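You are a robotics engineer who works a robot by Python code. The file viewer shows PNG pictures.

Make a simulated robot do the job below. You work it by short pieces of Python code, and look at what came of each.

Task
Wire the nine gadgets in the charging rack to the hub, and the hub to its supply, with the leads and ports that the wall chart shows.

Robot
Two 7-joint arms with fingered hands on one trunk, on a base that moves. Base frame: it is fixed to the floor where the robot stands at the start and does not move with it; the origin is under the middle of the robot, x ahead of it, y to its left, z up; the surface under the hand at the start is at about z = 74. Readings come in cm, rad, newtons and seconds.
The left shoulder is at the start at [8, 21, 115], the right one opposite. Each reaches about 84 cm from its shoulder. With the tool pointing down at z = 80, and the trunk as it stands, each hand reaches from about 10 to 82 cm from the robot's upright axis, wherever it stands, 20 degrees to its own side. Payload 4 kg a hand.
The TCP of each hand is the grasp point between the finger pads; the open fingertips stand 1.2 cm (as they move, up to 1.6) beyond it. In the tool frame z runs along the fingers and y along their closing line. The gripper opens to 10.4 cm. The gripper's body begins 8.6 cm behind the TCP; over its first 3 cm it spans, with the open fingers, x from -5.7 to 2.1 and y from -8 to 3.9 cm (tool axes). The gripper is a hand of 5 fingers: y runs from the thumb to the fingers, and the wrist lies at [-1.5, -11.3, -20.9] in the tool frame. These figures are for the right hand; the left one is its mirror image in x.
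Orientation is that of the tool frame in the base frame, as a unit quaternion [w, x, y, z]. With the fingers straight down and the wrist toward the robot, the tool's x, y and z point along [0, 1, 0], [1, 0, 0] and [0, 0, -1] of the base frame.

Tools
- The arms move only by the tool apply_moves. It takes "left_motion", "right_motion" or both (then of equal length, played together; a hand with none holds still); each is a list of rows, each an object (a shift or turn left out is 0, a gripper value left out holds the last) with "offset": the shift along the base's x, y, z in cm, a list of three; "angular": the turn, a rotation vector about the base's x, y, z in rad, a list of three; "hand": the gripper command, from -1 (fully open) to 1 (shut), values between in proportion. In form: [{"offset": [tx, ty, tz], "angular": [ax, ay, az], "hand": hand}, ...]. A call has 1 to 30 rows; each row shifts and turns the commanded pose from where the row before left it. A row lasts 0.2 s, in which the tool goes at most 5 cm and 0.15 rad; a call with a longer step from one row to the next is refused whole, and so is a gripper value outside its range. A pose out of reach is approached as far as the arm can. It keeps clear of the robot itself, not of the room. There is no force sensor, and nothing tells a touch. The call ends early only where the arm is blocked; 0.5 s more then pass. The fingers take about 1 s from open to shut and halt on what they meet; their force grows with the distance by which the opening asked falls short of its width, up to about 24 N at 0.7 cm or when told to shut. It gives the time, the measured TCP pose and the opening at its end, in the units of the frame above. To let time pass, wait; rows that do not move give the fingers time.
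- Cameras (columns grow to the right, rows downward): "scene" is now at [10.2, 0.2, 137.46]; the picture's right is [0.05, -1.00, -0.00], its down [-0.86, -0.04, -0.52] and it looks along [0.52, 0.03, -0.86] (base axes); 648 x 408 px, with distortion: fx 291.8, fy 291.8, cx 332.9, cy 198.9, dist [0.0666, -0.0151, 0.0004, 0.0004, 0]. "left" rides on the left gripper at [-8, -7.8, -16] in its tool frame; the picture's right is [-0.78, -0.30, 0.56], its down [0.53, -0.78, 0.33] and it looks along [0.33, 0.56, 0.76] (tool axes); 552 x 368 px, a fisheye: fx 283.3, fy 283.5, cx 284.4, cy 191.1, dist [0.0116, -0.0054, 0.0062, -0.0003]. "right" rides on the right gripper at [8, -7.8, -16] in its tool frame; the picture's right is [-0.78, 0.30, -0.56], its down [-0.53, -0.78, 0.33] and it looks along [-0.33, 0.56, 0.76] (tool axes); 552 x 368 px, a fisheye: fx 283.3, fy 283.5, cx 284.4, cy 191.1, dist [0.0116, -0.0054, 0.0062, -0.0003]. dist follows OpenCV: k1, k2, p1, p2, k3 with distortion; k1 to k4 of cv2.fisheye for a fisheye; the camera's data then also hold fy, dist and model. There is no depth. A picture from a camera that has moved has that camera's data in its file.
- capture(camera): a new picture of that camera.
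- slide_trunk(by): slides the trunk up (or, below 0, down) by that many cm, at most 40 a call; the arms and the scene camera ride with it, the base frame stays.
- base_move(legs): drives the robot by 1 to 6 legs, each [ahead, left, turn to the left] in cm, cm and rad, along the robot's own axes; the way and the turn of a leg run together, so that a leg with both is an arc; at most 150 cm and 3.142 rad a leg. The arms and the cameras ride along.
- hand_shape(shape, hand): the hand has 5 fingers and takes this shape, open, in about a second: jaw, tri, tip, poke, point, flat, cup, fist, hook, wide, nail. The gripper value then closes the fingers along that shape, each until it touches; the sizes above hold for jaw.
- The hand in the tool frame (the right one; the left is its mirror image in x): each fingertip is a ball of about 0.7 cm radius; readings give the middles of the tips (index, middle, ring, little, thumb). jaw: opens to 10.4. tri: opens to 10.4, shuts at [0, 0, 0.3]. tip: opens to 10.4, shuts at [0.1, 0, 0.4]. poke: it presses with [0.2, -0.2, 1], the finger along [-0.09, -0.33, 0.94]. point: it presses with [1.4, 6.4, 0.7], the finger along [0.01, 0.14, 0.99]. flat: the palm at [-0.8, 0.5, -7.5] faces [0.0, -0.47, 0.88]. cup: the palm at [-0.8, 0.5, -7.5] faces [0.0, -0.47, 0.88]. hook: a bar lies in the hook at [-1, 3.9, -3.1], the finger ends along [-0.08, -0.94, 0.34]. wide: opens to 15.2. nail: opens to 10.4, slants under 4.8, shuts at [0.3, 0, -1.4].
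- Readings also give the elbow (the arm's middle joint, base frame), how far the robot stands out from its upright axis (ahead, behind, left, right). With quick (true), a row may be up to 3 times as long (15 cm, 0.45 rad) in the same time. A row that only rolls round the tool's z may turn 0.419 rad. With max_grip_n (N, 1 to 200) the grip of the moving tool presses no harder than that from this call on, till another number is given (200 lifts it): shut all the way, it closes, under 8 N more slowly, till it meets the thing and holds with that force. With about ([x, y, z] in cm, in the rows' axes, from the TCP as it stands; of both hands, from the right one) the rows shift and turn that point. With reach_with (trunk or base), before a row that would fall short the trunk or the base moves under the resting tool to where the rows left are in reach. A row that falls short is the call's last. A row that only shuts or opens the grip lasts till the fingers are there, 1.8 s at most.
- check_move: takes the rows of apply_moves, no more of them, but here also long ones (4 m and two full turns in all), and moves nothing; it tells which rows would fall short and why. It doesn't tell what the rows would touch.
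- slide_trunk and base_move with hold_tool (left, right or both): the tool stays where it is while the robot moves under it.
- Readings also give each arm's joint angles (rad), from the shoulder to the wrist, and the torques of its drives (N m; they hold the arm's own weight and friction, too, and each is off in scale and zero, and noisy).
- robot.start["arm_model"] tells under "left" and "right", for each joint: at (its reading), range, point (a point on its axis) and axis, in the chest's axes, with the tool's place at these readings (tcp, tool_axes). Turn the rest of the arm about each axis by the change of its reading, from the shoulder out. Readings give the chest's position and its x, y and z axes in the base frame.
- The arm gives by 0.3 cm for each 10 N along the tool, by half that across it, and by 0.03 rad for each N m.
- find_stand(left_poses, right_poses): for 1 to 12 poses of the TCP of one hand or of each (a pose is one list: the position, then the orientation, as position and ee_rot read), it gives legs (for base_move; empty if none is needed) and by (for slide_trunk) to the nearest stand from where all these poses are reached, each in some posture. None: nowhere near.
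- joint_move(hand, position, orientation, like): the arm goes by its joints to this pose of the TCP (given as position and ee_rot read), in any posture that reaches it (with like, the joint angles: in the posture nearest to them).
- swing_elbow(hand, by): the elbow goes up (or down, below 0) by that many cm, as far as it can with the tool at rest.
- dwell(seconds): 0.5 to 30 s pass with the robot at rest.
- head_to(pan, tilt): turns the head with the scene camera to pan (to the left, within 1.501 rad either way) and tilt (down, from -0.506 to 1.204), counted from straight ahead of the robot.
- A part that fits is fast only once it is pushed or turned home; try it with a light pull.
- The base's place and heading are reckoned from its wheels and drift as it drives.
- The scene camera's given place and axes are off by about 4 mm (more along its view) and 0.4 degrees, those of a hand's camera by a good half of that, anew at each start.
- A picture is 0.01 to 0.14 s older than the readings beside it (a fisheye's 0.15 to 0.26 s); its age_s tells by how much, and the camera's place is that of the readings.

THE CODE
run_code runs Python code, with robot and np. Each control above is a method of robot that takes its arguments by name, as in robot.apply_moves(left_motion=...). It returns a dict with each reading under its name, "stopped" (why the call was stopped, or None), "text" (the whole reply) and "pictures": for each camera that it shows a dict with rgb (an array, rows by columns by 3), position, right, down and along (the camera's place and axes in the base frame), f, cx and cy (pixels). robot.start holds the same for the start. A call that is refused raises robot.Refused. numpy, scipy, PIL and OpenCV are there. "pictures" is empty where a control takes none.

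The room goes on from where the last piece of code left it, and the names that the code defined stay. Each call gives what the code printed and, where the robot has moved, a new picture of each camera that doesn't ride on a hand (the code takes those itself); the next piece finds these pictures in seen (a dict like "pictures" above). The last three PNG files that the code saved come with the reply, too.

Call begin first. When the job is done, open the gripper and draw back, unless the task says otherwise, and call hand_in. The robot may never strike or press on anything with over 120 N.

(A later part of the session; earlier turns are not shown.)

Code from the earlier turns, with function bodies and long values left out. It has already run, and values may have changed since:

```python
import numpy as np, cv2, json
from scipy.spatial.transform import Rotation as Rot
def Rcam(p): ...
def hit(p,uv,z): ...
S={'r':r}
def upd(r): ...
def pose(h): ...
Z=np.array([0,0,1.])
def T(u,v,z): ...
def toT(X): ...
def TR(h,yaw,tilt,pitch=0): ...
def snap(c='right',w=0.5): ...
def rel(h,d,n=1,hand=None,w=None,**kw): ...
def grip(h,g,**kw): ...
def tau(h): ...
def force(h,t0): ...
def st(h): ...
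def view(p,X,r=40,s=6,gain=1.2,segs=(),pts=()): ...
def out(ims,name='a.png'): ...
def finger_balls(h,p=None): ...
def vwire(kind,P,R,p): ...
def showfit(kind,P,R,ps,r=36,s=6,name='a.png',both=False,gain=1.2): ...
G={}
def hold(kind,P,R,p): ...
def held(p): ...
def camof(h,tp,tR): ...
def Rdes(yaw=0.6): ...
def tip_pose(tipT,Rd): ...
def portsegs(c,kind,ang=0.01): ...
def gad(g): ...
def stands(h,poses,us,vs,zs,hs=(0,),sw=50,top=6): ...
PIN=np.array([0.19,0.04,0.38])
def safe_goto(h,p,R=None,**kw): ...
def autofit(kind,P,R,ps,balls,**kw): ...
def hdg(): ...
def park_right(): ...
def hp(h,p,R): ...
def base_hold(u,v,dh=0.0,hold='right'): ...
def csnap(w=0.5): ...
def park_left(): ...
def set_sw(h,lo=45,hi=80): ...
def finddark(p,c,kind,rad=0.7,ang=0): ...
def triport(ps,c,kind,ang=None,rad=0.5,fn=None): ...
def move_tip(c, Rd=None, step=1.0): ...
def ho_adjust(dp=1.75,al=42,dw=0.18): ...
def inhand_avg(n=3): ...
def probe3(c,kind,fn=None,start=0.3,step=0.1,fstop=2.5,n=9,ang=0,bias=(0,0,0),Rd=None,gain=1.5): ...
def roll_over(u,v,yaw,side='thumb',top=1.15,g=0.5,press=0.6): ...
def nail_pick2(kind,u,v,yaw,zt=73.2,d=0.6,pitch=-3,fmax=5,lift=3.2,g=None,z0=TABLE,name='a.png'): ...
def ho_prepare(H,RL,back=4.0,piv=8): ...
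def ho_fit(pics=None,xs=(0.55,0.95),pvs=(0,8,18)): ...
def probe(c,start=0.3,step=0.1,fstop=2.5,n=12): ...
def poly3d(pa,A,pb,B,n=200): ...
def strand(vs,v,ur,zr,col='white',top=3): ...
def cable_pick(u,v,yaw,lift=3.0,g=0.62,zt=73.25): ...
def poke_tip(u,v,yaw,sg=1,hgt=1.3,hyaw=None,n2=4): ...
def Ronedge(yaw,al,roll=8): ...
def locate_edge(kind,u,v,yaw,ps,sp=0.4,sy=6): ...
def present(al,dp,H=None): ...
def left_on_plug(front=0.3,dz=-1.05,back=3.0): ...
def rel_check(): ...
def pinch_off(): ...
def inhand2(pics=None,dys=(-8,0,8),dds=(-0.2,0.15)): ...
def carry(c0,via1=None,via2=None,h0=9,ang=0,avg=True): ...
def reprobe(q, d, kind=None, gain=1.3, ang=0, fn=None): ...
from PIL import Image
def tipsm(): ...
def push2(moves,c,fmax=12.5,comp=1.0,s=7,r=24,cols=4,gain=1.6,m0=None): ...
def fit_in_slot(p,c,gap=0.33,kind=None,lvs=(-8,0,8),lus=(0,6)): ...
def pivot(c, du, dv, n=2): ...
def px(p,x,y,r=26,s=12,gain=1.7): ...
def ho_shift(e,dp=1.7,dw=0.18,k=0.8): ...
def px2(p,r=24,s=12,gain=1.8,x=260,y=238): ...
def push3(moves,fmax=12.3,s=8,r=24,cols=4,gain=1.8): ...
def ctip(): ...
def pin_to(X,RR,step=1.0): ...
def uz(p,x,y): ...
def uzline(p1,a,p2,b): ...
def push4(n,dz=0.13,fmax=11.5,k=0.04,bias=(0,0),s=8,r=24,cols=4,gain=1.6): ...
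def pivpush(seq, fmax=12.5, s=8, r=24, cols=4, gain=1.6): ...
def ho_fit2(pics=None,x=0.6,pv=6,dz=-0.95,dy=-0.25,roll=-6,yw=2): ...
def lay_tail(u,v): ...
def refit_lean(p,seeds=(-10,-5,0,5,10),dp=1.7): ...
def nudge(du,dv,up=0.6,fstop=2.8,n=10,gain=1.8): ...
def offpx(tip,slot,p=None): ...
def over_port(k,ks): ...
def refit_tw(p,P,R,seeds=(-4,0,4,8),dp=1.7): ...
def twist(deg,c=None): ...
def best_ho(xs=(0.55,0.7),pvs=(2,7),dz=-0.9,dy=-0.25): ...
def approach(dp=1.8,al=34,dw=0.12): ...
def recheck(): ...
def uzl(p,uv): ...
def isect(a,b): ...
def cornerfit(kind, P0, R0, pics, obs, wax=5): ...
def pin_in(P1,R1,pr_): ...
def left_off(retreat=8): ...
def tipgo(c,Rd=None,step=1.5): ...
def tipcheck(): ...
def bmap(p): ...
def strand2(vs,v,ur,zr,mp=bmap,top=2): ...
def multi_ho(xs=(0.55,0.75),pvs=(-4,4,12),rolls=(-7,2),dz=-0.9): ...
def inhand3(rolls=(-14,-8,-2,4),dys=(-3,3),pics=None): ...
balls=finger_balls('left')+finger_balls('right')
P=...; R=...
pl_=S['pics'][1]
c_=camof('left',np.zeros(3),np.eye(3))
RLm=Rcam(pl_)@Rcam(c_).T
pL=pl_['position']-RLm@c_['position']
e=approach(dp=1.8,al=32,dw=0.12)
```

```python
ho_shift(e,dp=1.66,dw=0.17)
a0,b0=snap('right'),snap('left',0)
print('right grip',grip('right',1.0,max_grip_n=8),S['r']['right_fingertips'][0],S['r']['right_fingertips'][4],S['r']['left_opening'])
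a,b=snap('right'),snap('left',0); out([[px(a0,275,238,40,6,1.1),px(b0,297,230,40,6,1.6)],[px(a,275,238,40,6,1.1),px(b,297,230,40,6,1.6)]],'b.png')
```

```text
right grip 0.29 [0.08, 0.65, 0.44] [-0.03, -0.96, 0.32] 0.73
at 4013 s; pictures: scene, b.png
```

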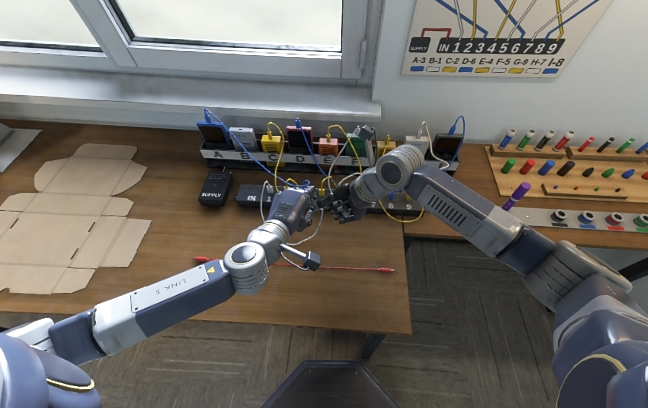

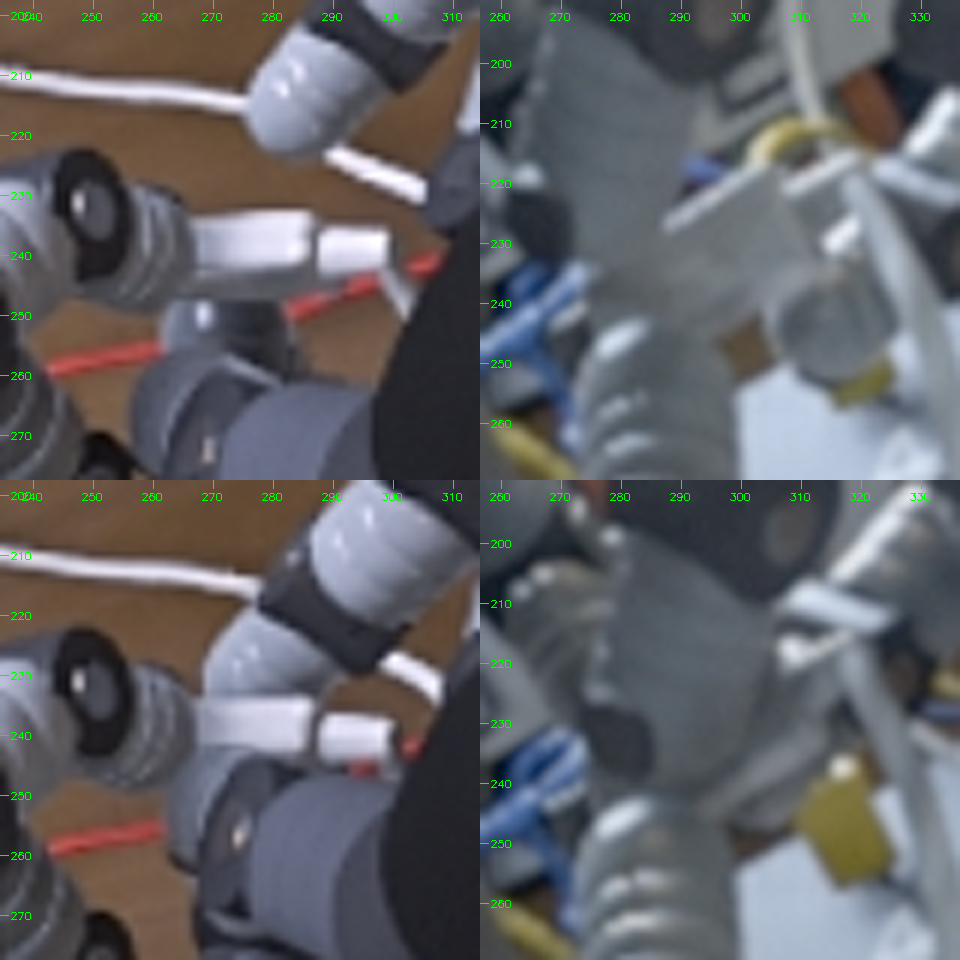

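```python
left_off(); inhand3(rolls=(-6,0,5),dys=(-3,3))
```

```text
0.24 [0.25, 0.72, 0.53] [0.05, -1.03, 0.26]
-6 -3 39.0 [-6.62  2.47 -4.18]
-6 3 39.9 [-6.62  3.08 -4.46]
0 -3 37.8 [-0.91  1.07 -3.33]
0 3 41.0 [-1.06  5.7  -1.15]
5 -3 35.5 [ 4.08 -0.67 -2.21]
5 3 38.3 [ 3.49  4.65 -3.43]
open 0.26 score 41.7 ax 0.04 pinch [0.05 0.04 0.44] rot vs natural [-1.29  5.95 -1.23]
PIN in plug frame [-1.65  0.15  0.03]
at 4018 s; pictures: scene, a.png
```

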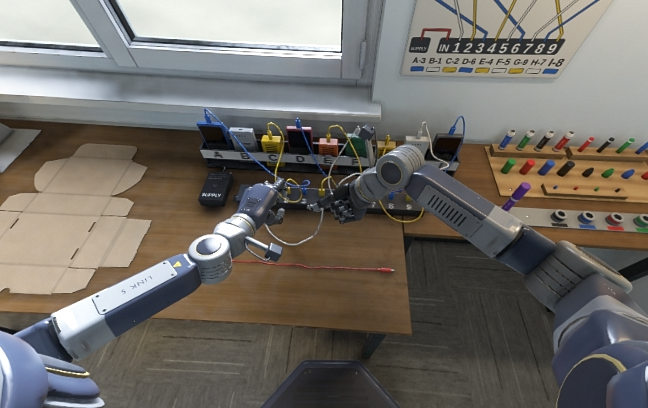

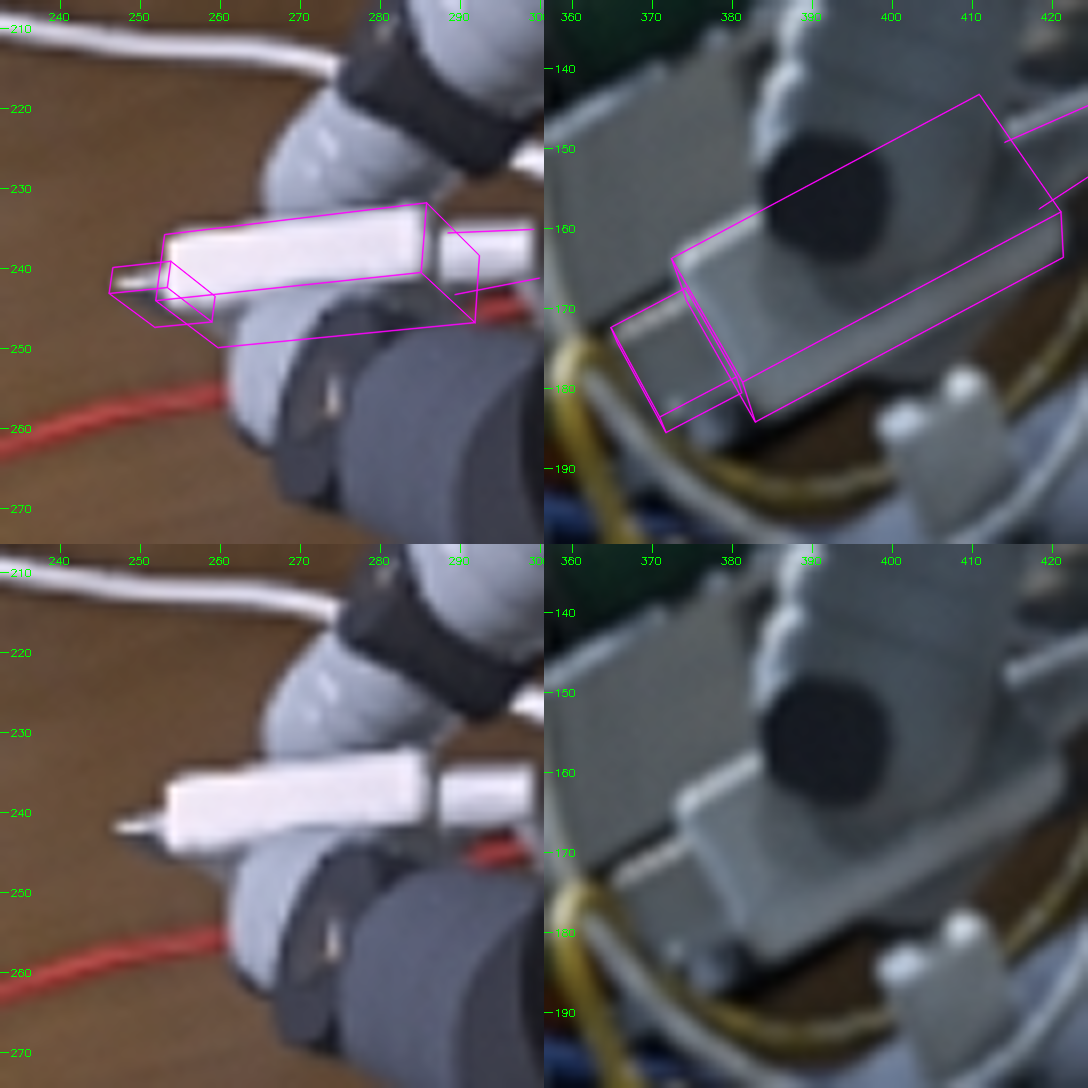

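```python
inhand_avg(); pinch_off(); park_left()
safe_goto('right',T(52,-40,96),step=1.5)
base_hold(3,-25); st('right')
safe_goto('right',T(54,-32,97),step=1.5)
tipgo((57,-29,96),Rdes(0),step=1.5); set_sw('right',45,75)
c0=gad('B'); print(c0)
poses=[tip_pose(c0,Rdes(0)),tip_pose(c0+[-4,0,8],Rdes(0)),tip_pose(np.array([57,-29,96.]),Rdes(0))]
stands('right',poses,[4,7,10],[0,5,10,14],[123],top=6); hp('right',*poses[0]); print(S['r']['right_fingertips'][0],S['r']['right_fingertips'][4])
```

```text
depths [20.91 21.1  21.18 21.18]
PIN in plug frame [-1.52  0.04  0.04]
base (array([  3.59, -25.81]), np.float64(0.006137672084470636))
right tcp [ 52.24 -40.75  95.82] q [ 1.    1.   -1.28  1.52  1.44 -1.46  1.6 ] elb [ 22.78 -68.45 106.41] sw 56 open 0.2
right tcp [ 56.97 -28.87  98.28] q [-0.04  1.17 -1.32  1.34  0.23 -1.95  1.05] elb [ 38.62 -47.53 111.31] sw 65 open 0.28
[ 78.81 -22.89  88.29]
(0.57, 7, 14, 123, 0, array([ 0.46,  1.05, -1.01,  0.82,  0.07, -1.03,  0.42]), 50)
(0.54, 4, 14, 123, 0, array([ 0.34,  1.13, -0.96,  0.58,  0.08, -0.93,  0.4 ]), 50)
(0.52, 4, 10, 123, 0, array([ 0.28,  1.12, -0.96,  0.6 ,  0.05, -0.99,  0.47]), 50)
(0.49, 7, 10, 123, 0, array([ 0.39,  1.04, -1.02,  0.83,  0.04, -1.09,  0.49]), 50)
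(0.47, 10, 10, 123, 0, array([ 0.5 ,  0.98, -1.08,  1.02,  0.03, -1.18,  0.5 ]), 50)
(0.45, 10, 14, 123, 0, array([ 0.57,  0.99, -1.07,  1.01,  0.06, -1.11,  0.43]), 50)
right {'lit': [81, -26, 98], 'litk': [80, -24, 102], 'idxk': [83, -18, 98], 'thb': [76, -17, 95], 'wrist': [67, -12, 108], 'cam': [71, -6, 101]}
[0.18, 0.7, 0.4] [-0.01, -1.02, 0.19]
at 4043 s; pictures: scene
```

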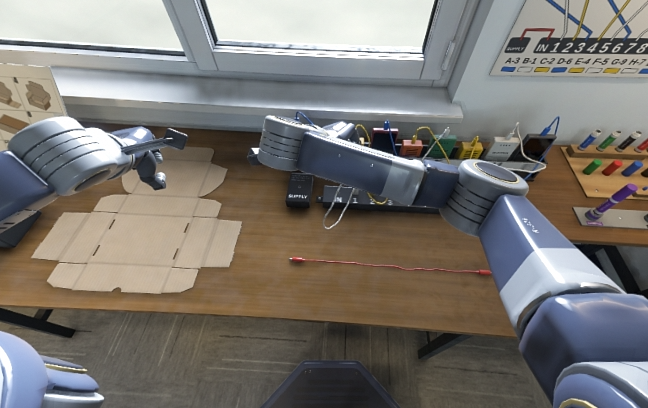

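```python
base_hold(7,9.5); set_sw('right',45,75)
tipgo((66,-26,99),Rdes(0)); tipgo(c0+[-2,0,10],Rdes(0)); set_sw('right',45,75)
p=snap('right'); Image.fromarray(p['rgb']).resize((1104,736),Image.LANCZOS).save('b.png')
res=refit_lean(p); r2_=refit_tw(p,res[0][1],res[0][2],seeds=(-4,0,4)); P,R=held(p)
out([view(p,P+Z,30,10,1.3,segs=[(vwire(G['kind'],P,R,p),(255,0,255))]),view(p,T(*c0),30,10,1.2,segs=[(portsegs(c0,'C',0),(0,255,0))])])
print(S['r']['right_fingertips'][0],S['r']['right_fingertips'][4])
```

```text
base (array([6.41, 9.18]), np.float64(-0.005862327915529347))
right tcp [ 56.67 -29.77  98.47] q [ 1.22  1.1  -1.52  1.89  0.29 -1.46  0.58] elb [ 21.34 -37.44 109.9 ] sw 66 open 0.28
right tcp [ 76.85 -22.81 100.8 ] q [ 0.51  1.31 -1.31  1.03  0.39 -1.28  0.56] elb [ 38.33 -27.63 115.15] sw 70 open 0.28
-10 9.2 up [0.01 0.15 0.99] w [-0.    0.99 -0.15] tip shift [-0.04 -0.32  0.11]
-5 10.0 up [0.03 0.07 1.  ] w [-0.01  1.   -0.07] tip shift [-0.1  -0.17  0.06]
0 10.1 up [0.02 0.01 1.  ] w [ 0.    1.   -0.01] tip shift [-0.05 -0.01  0.05]
5 10.0 up [ 0.01 -0.05  1.  ] w [0.   1.   0.05] tip shift [-0.05  0.12  0.04]
10 9.5 up [ 0.02 -0.17  0.99] w [0.   0.99 0.17] tip shift [-0.07  0.38  0.11]
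-4 10.3 up [0.05 0.01 1.  ] w [-0.07  1.   -0.01]
0 10.3 up [0.03 0.01 1.  ] w [ 0.    1.   -0.01]
4 10.2 up [0.02 0.01 1.  ] w [ 0.06  1.   -0.01]
[0.18, 0.7, 0.4] [-0.01, -1.02, 0.19]
at 4056 s; pictures: scene, b.png, a.png
```

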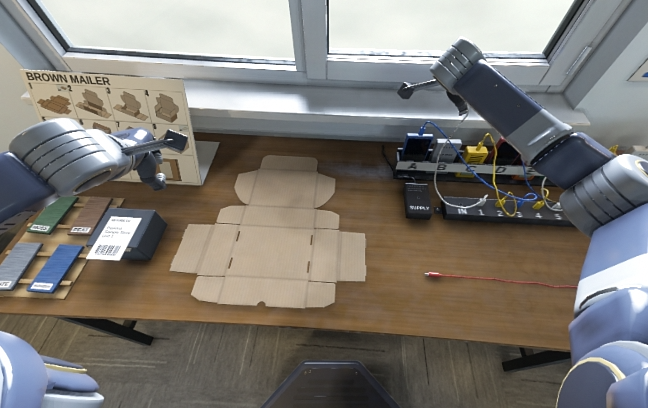

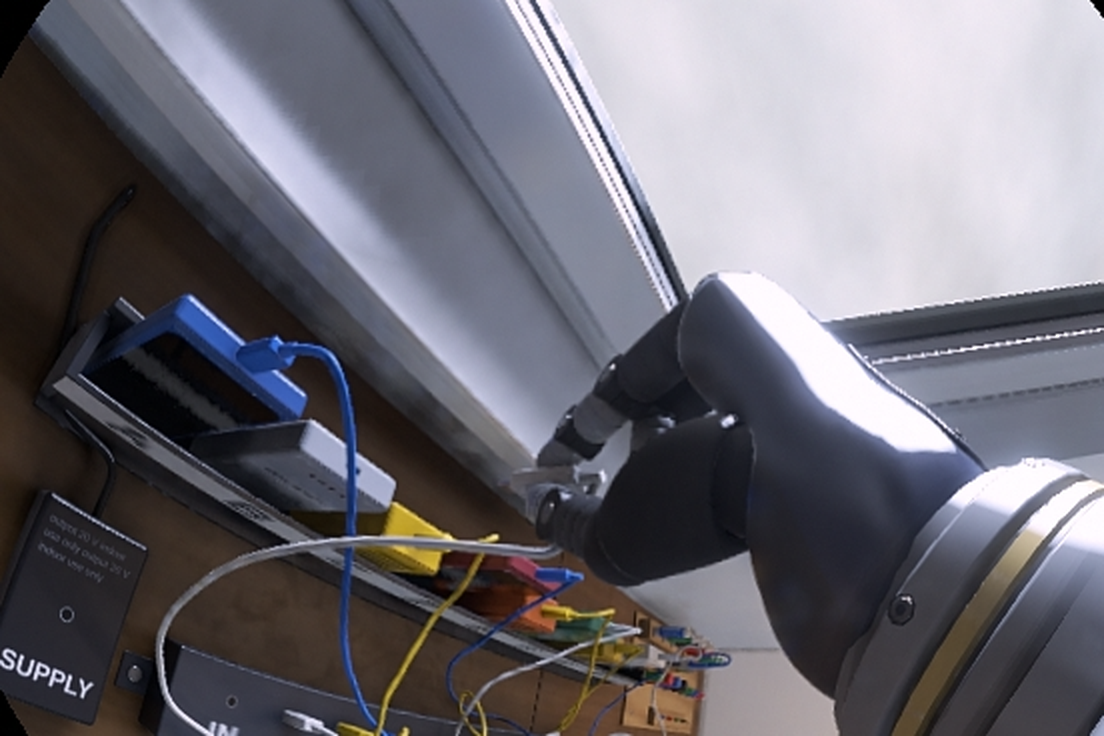

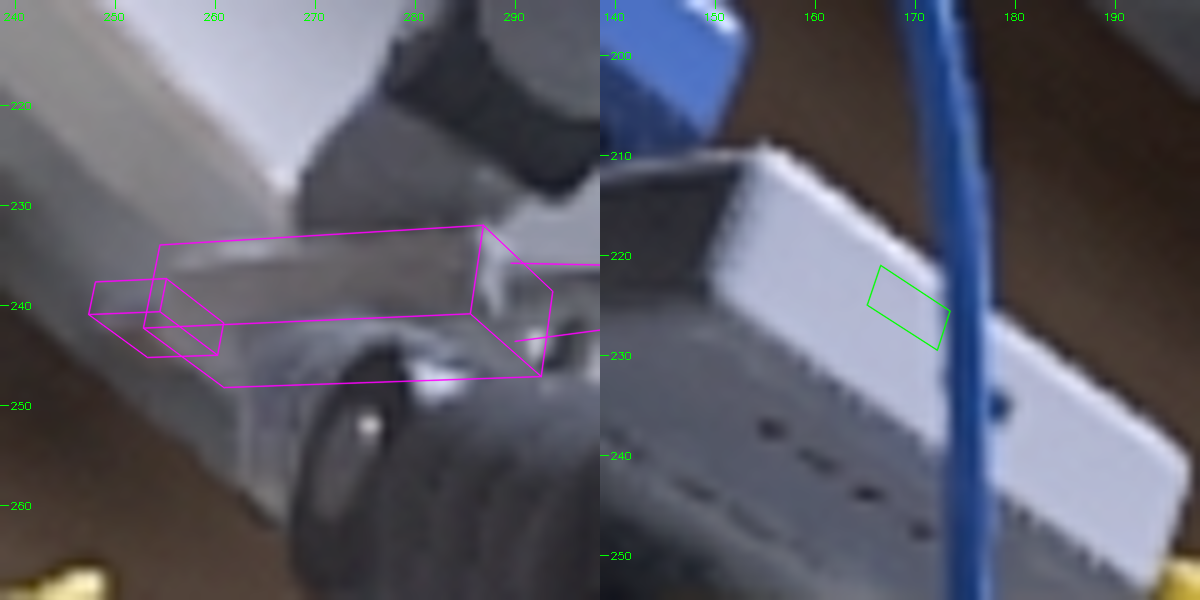

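```python
hold('C',*r2_[0][1:],p) if abs(toT(r2_[0][2][:,1])[0])<0.03 else hold('C',*res[0][1:],p)
c1=toT(hit(p,(176.3,233),c0[2])[0]); print(c1)
ps_=[]; upd(robot.dwell(seconds=0.5)); t0=tau('right')
for d in ((0,0,8),(2,0,7),(-2.5,0,6.5),(0.5,-1,5),(0.5,0,3.5)):
    ps_.append(move_tip(c1+d,Rdes(-1.5),step=1.2)); print(d,force('right',t0))
out([view(q,T(*c1),24,5,1.2,segs=[(portsegs(c1,'C',0),(0,255,0))]) for q in ps_])
p=ps_[-1]; Image.fromarray(p['rgb']).resize((1104,736),Image.LANCZOS).save('b.png')
```

```text
[ 78.51 -24.01  88.29]
(0, 0, 8) [ 0.25 -0.16 -0.31]
(2, 0, 7) [ 1.16 -0.48 -1.26]
(-2.5, 0, 6.5) [-0.05  0.02  0.5 ]
(0.5, -1, 5) [-0.02 -0.21  0.31]
(0.5, 0, 3.5) [ 0.67 -0.33 -0.35]
at 4067 s; pictures: scene, a.png, b.png
```

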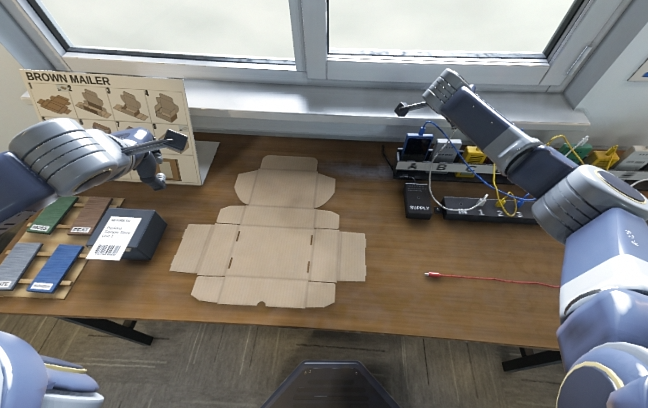

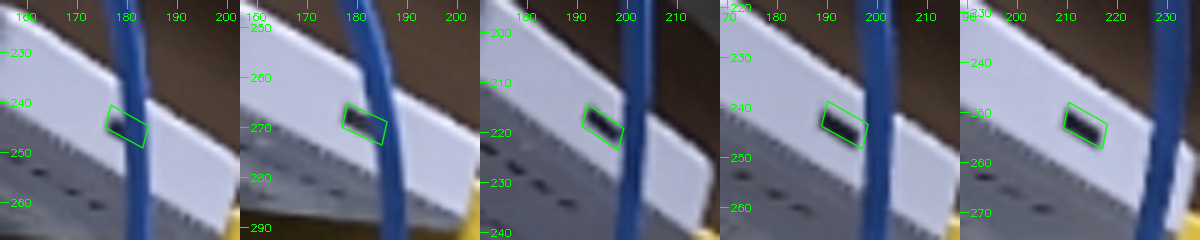

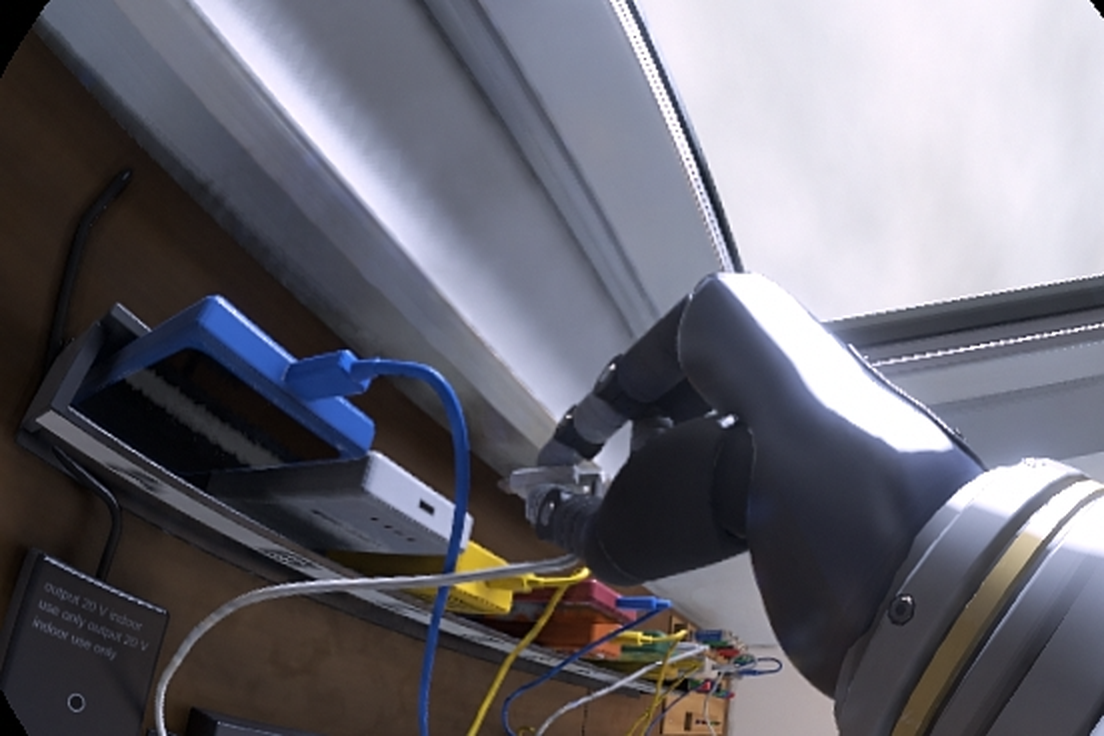

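```python
ps_=ps_[2:]
for d in ((1.5,0,2.8),(0,0,2.2)):
    ps_.append(move_tip(c1+d,step=1.0)); print(d,force('right',t0))
c=triport(ps_,c1,'C',0,0.4,finddark); p=ps_[-1]
res=refit_lean(p,seeds=(-4,0,4)); hold('C',*res[0][1:],p)
q=probe3(c,'C',Rd=Rdes(-1.5),gain=1.2); print(q)
Image.fromarray(S['last']['rgb']).resize((1104,736),Image.LANCZOS).save('b.png')
```

```text
(1.5, 0, 2.8) [ 0.78 -0.33 -0.33]
(0, 0, 2.2) [ 0.63 -0.28 -0.24]
tri [ 78.47 -24.    88.17] d [-0.04  0.01 -0.13] res [0.113, 0.028, 0.054, 0.027, 0.051] sc [73, 116, 132, 139, 123]
-4 14.3 up [-0.03  0.05  1.  ] w [ 0.03  1.   -0.05] tip shift [ 0.03 -0.13  0.02]
0 14.5 up [-0. -0.  1.] w [0.03 1.   0.  ] tip shift [-0.02  0.    0.03]
4 14.5 up [ 0.02 -0.09  1.  ] w [0.03 1.   0.09] tip shift [-0.08  0.2   0.08]
pic-CMD sd [0.03 0.02 0.08] local [-0.09  0.17  0.  ] 112 tilt [-0.  0. -1.]
[[ 0.2   0.1   0.   -0.1  -0.2  -0.3 ]
 [-0.06  0.12  0.03 -0.07  1.22  2.97]]
[ 78.37 -23.9   88.25]
at 4084 s; pictures: scene, a.png, b.png
```

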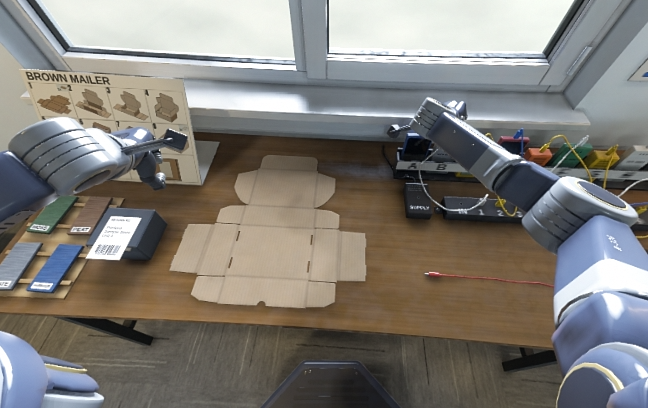

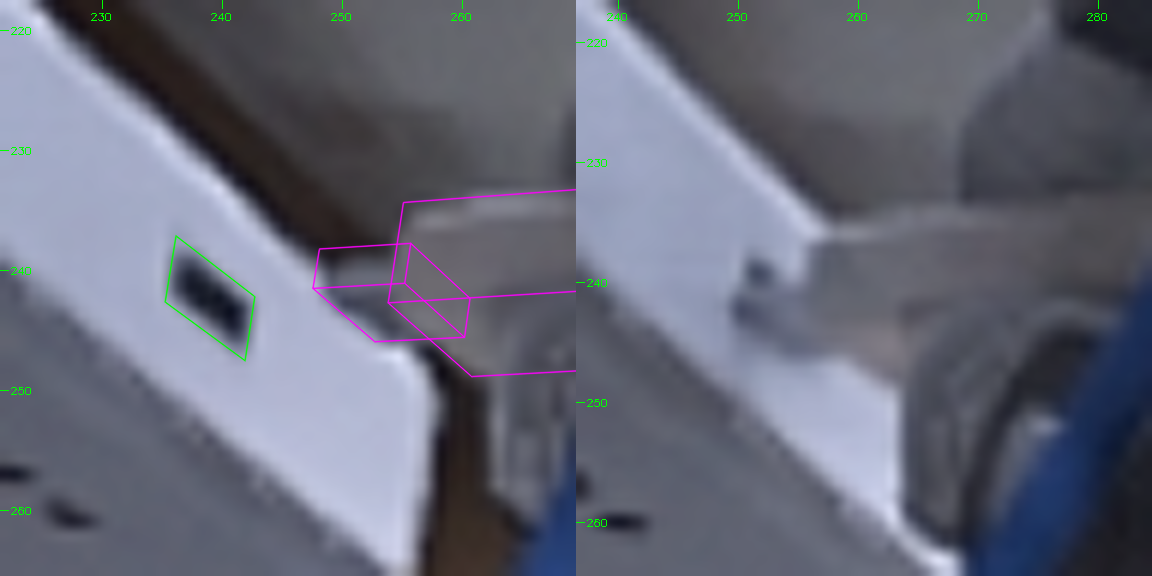

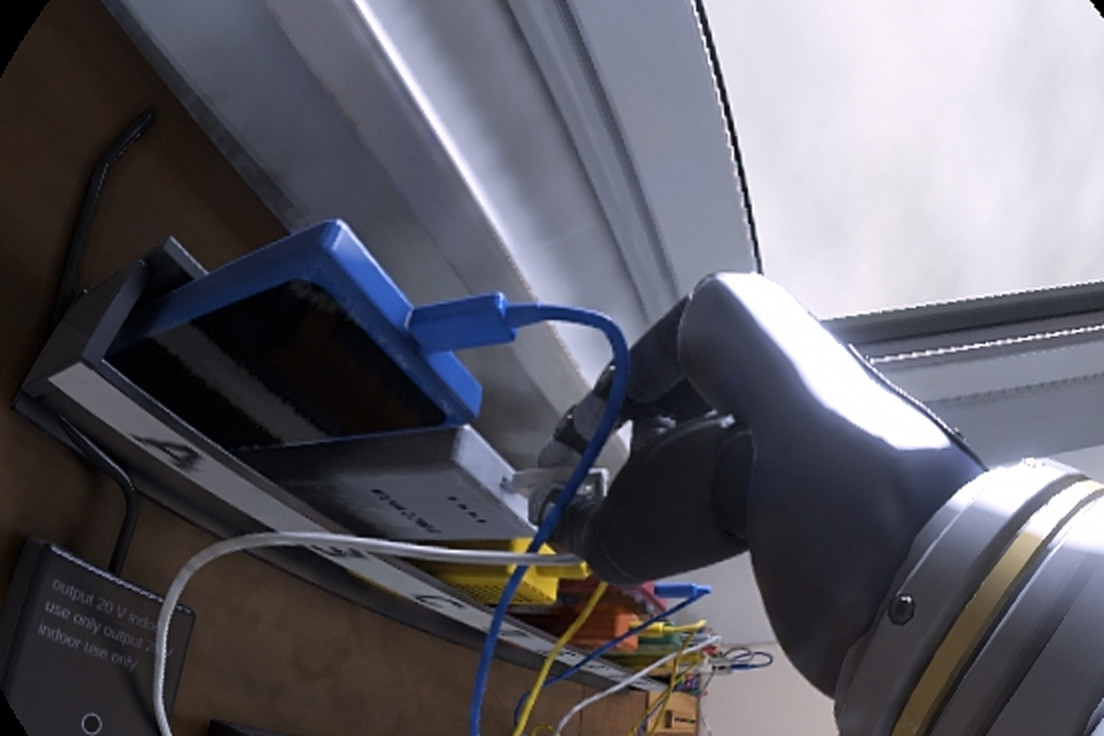

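```python
d=offpx((252.3,243.5),(253.6,241.7))
nudge(d[0],d[1],up=0.6,gain=1.3)
```

```text
slot-tip [ 0.21 -0.16  0.  ]
[[ 0.35  0.25  0.15  0.05 -0.05 -0.15]
 [-0.37  0.27  1.66  1.29  2.72  3.11]] [0.37 0.33 3.11]
at 4093 s; pictures: scene, a.png
```

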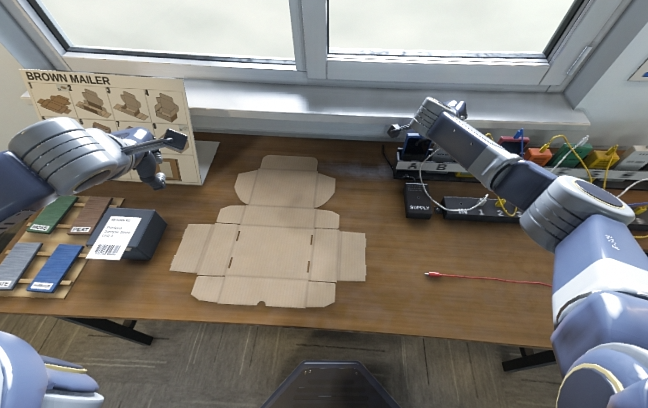

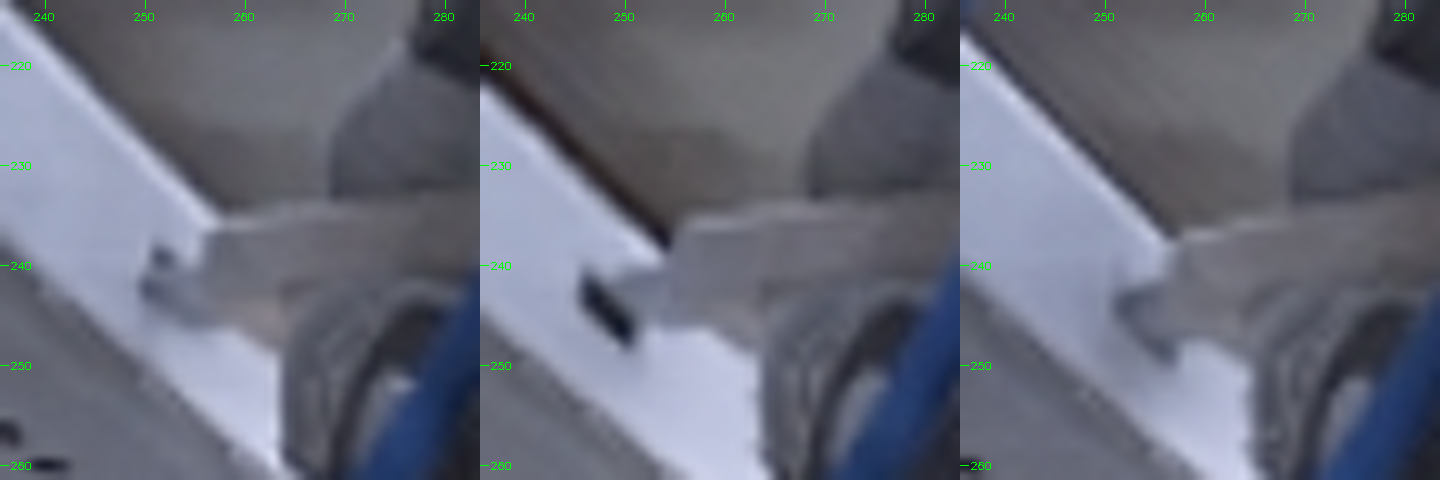

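```python
push3([(-0.1,0,0),(-0.07,0,-0.06),(-0.03,0,-0.08),(0,0,-0.1)],fmax=8,gain=1.3)
```

```text
[[0.4 1.3 0.9 0.4]
 [1.1 0.5 0.4 0.5]
 [4.2 3.7 4.9 5.1]] thumb [-0.11, -1.01, 0.18] idx [0.18, 0.7, 0.4]
at 4097 s; pictures: scene, a.png
```

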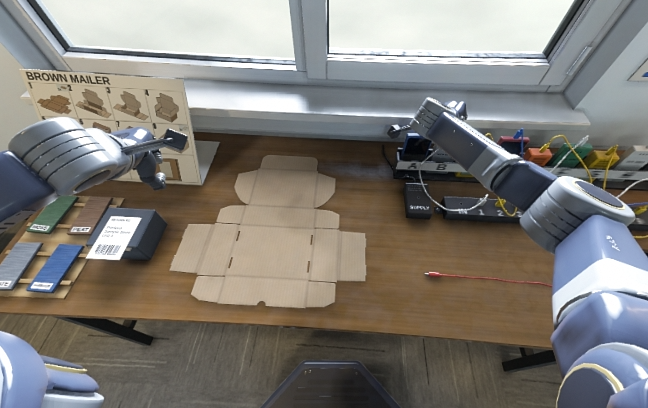

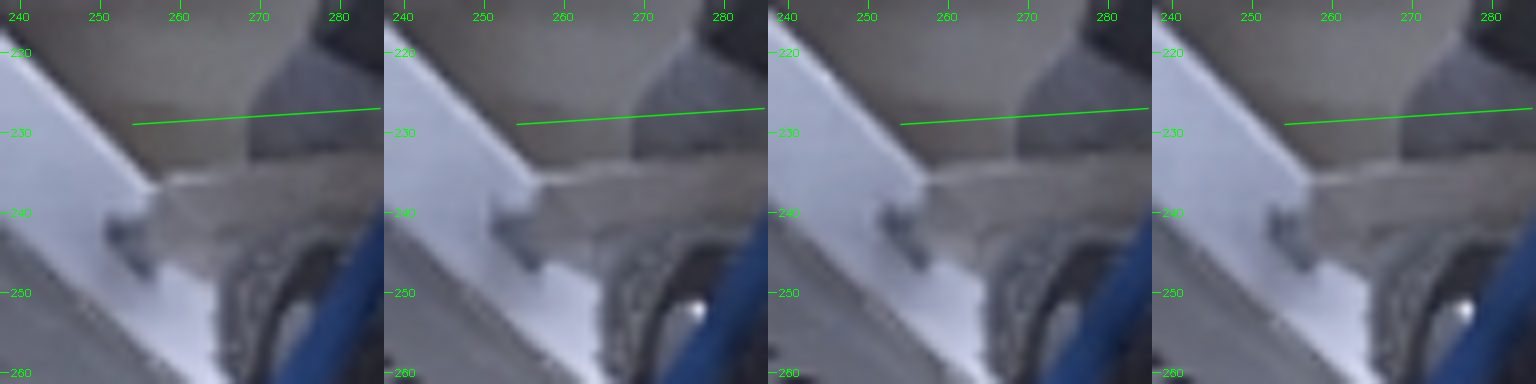

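```python
pivpush([(-0.7,0.5,0.12),(-0.7,0.5,0.12),(-0.5,0.5,0.12),(-0.5,0.5,0.1),(-0.4,0.5,0.1),(-0.3,0.5,0.1)],fmax=11.3,gain=1.3)
```

```text
[[1.3 1.1 0.4 0.7 0.4 0.1]
 [0.8 1.3 1.5 1.8 1.5 2.1]
 [6.3 6.9 7.7 7.7 8.1 9.4]] thumb [-0.24, -0.89, 0.1] idx [0.21, 0.79, 0.48]
at 4103 s; pictures: scene, a.png
```

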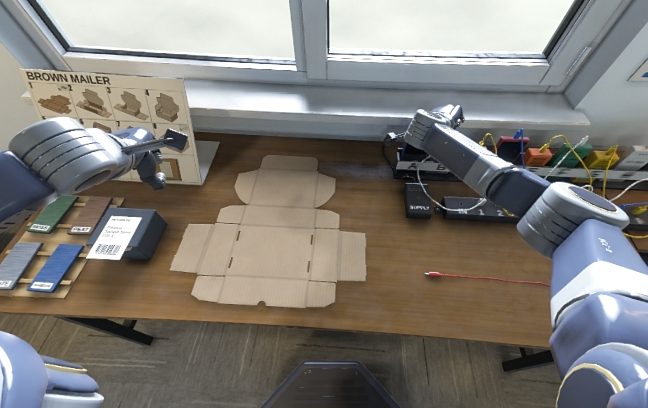

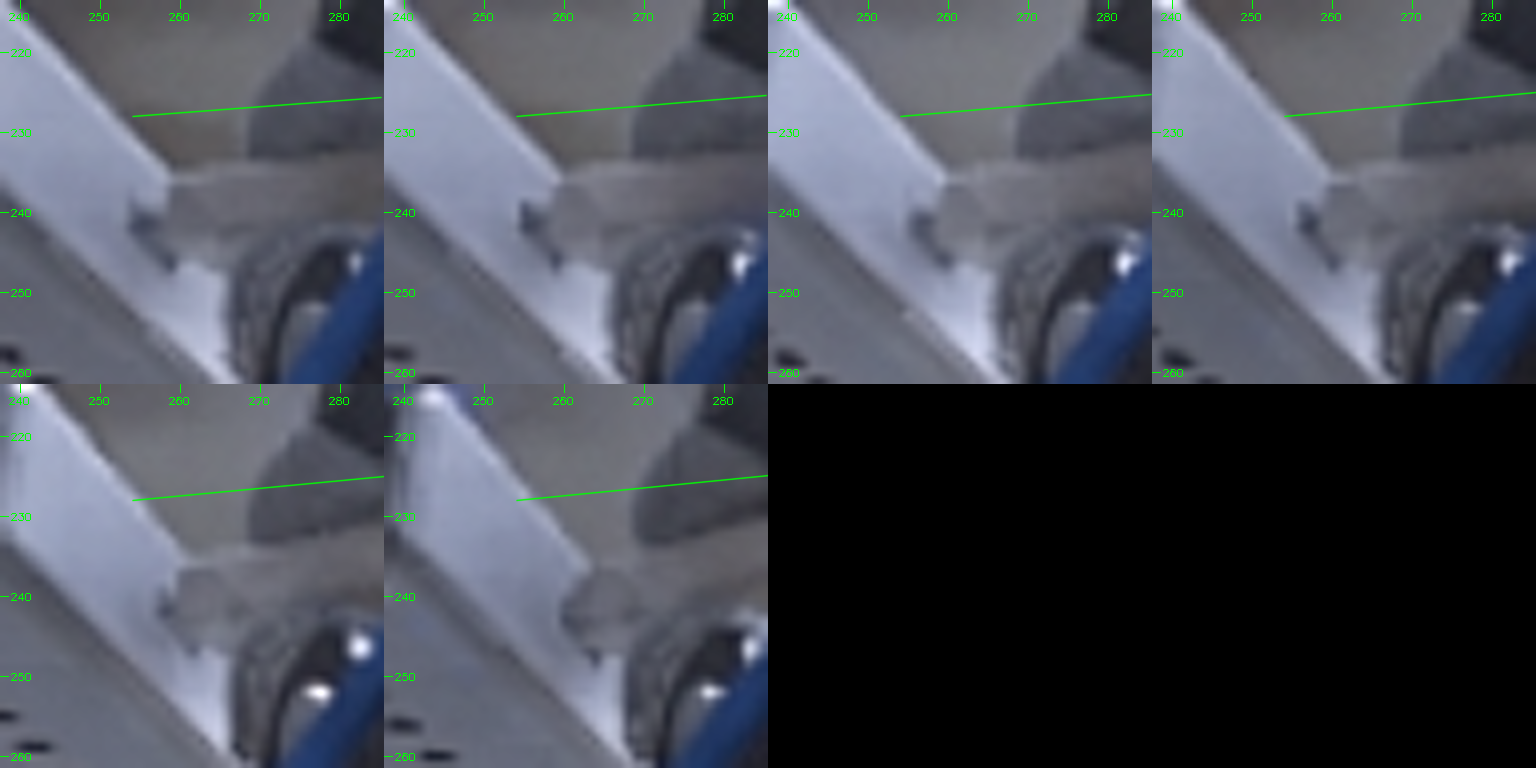

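```python
push3([(0,0.1,-0.03),(-0.02,0.1,-0.06),(-0.02,0.06,-0.08),(0,0.04,-0.08)],fmax=12,gain=1.3,s=10,r=18)
```

```text
[[0.9 0.9 1.3 1.3]
 [1.7 1.5 1.  1.2]
 [8.3 8.8 8.3 9.2]] thumb [-0.24, -0.89, 0.1] idx [0.21, 0.79, 0.48]
at 4107 s; pictures: scene, a.png
```

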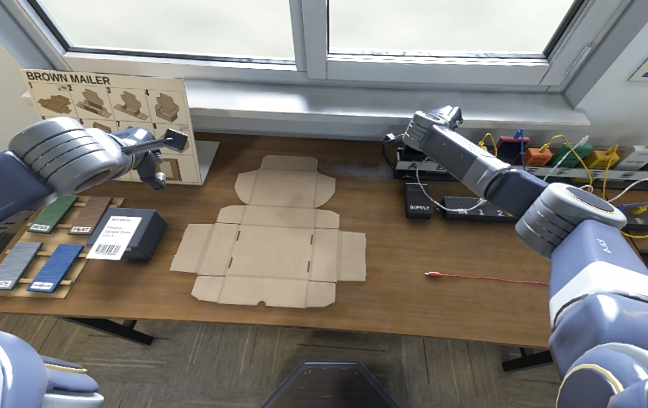

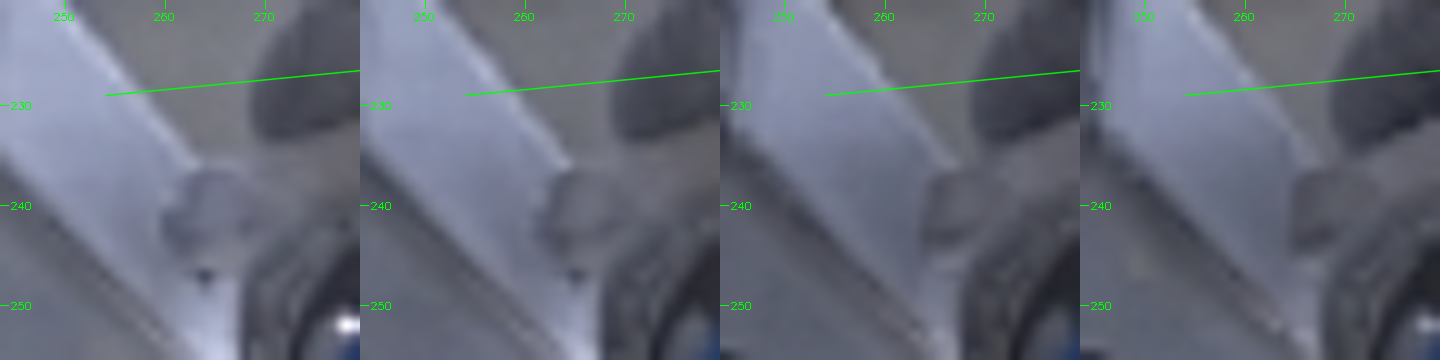

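```python
p=csnap(); out([px(p,275,240,36,14,1.6)]); print(force('right',S['t0']),S['r']['right_opening'])
```

```text
[1.74 1.2  8.95] 0.35
at 4107 s; pictures: scene, a.png
```

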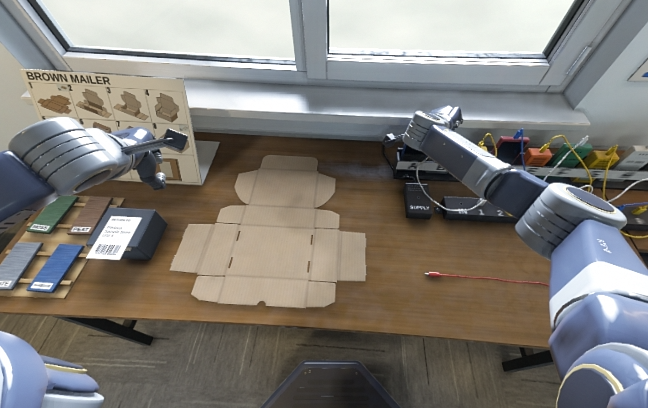

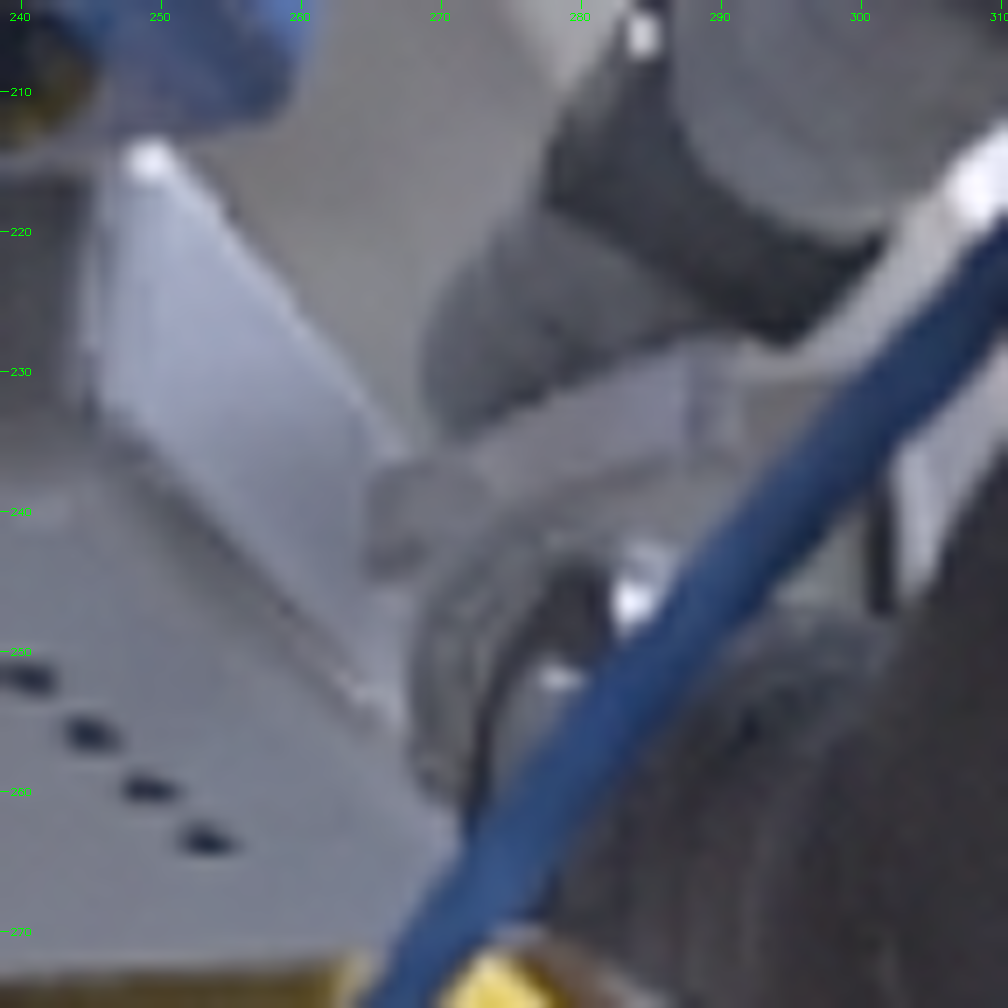

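```python
log=[]
for i in range(5):
    rel('right',(0,-0.03,0.13)); upd(robot.dwell(seconds=0.5)); f=force('right',S['t0']); log.append(np.round(f,1))
    if f[2]<4: break
print(log); p=csnap(); Pold,Rold=held(p)
res=refit_lean(p,seeds=(-45,-35,-25,-15,15,25,35),dp=1.6)
P,R=res[0][1:]; out([view(p,T(*c)+Z*1.3,30,10,1.6,segs=[(vwire('C',P,R,p),(255,0,255)),(portsegs(c,'C',0),(0,255,0))]),view(p,T(*c)+Z*1.3,30,10,1.6)])
print(toT(P+0.62*R[:,0]),c,toT(pose('right')[0]+pose('right')[1]@PIN))
```

```text
[array([1.4, 2.1, 7.6]), array([2.1, 1.2, 5.8]), array([2.1, 2.6, 4.5]), array([2. , 3.3, 3.3])]
-45 5.8 up [0.04 0.76 0.65] w [ 0.05  0.65 -0.76] tip shift [-0.31 -1.61  0.71]
-35 5.5 up [-0.1   0.59  0.8 ] w [ 0.06  0.8  -0.59] tip shift [ 0.17 -1.11  0.6 ]
-25 7.1 up [-0.05  0.43  0.9 ] w [ 0.04  0.9  -0.43] tip shift [ 0.05 -0.81  0.31]
-15 7.9 up [-0.04  0.32  0.95] w [ 0.04  0.95 -0.32] tip shift [ 0.04 -0.57  0.25]
15 6.4 up [-0.06 -0.2   0.98] w [0.01 0.98 0.2 ] tip shift [0.12 0.53 0.18]
25 6.0 up [-0.11 -0.39  0.91] w [-0.    0.92  0.39] tip shift [0.05 0.96 0.2 ]
35 6.7 up [-0.09 -0.54  0.84] w [-0.02  0.84  0.54] tip shift [0.03 1.34 0.29]
[ 78.4  -24.46  87.42] [ 78.47 -24.    88.17] [ 78.33 -23.51  89.18]
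at 4112 s; pictures: scene, a.png
```

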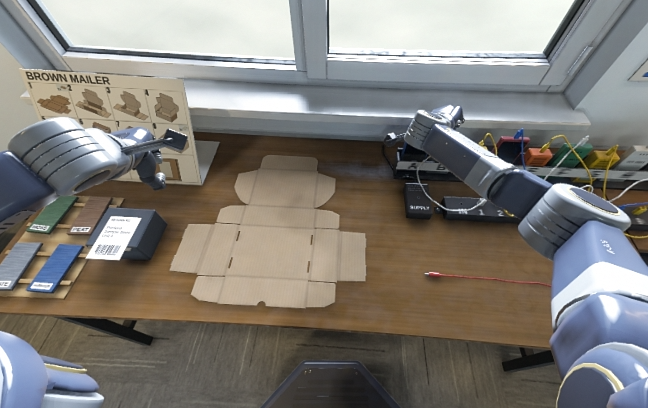

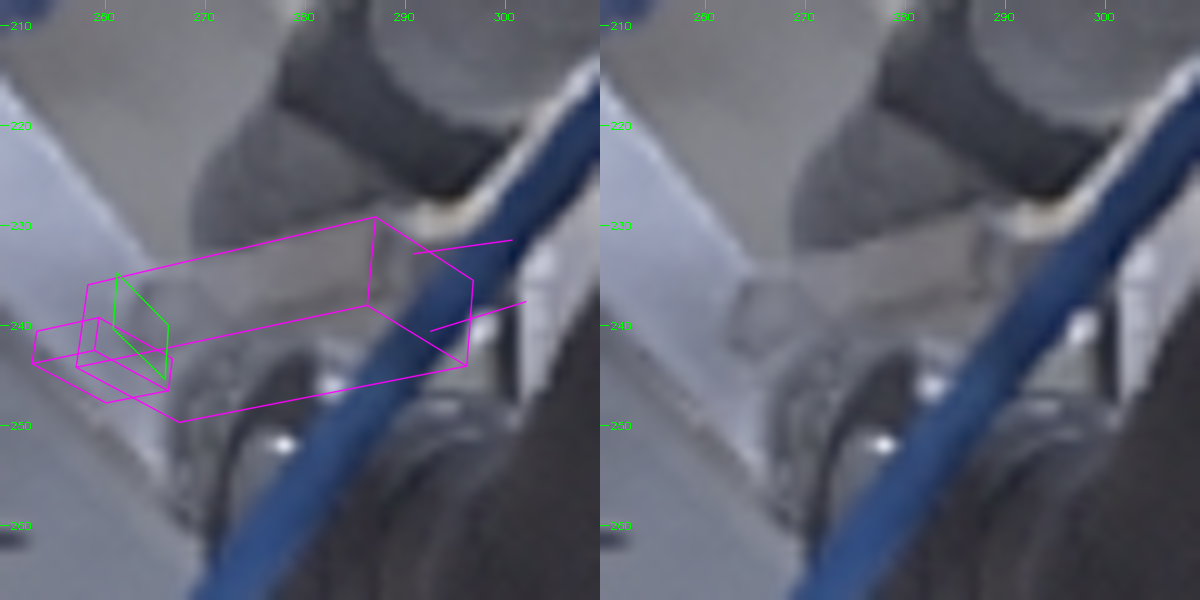

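```python
ims=[]
for d in [(0.02,-0.15,0.1),(0.02,-0.15,0.08),(0.02,-0.15,0.06),(0.02,-0.15,0.04)]:
    rel('right',d); p=csnap(); print(np.round(force('right',S['t0']),1),toT(pose('right')[0]+pose('right')[1]@PIN)); ims.append(px(p,275,240,26,8,1.6))
out([ims[:2],ims[2:]]); Image.fromarray(p['rgb']).resize((1104,736),Image.LANCZOS).save('b.png')
```

```text
[0.8 3.7 3.4] [ 78.28 -23.5   89.19]
[0.3 4.1 2.6] [ 78.33 -23.6   89.33]
[0.5 4.5 2.7] [ 78.3  -23.67  89.38]
[0.1 3.8 2.9] [ 78.34 -23.95  89.32]
at 4116 s; pictures: scene, a.png, b.png
```

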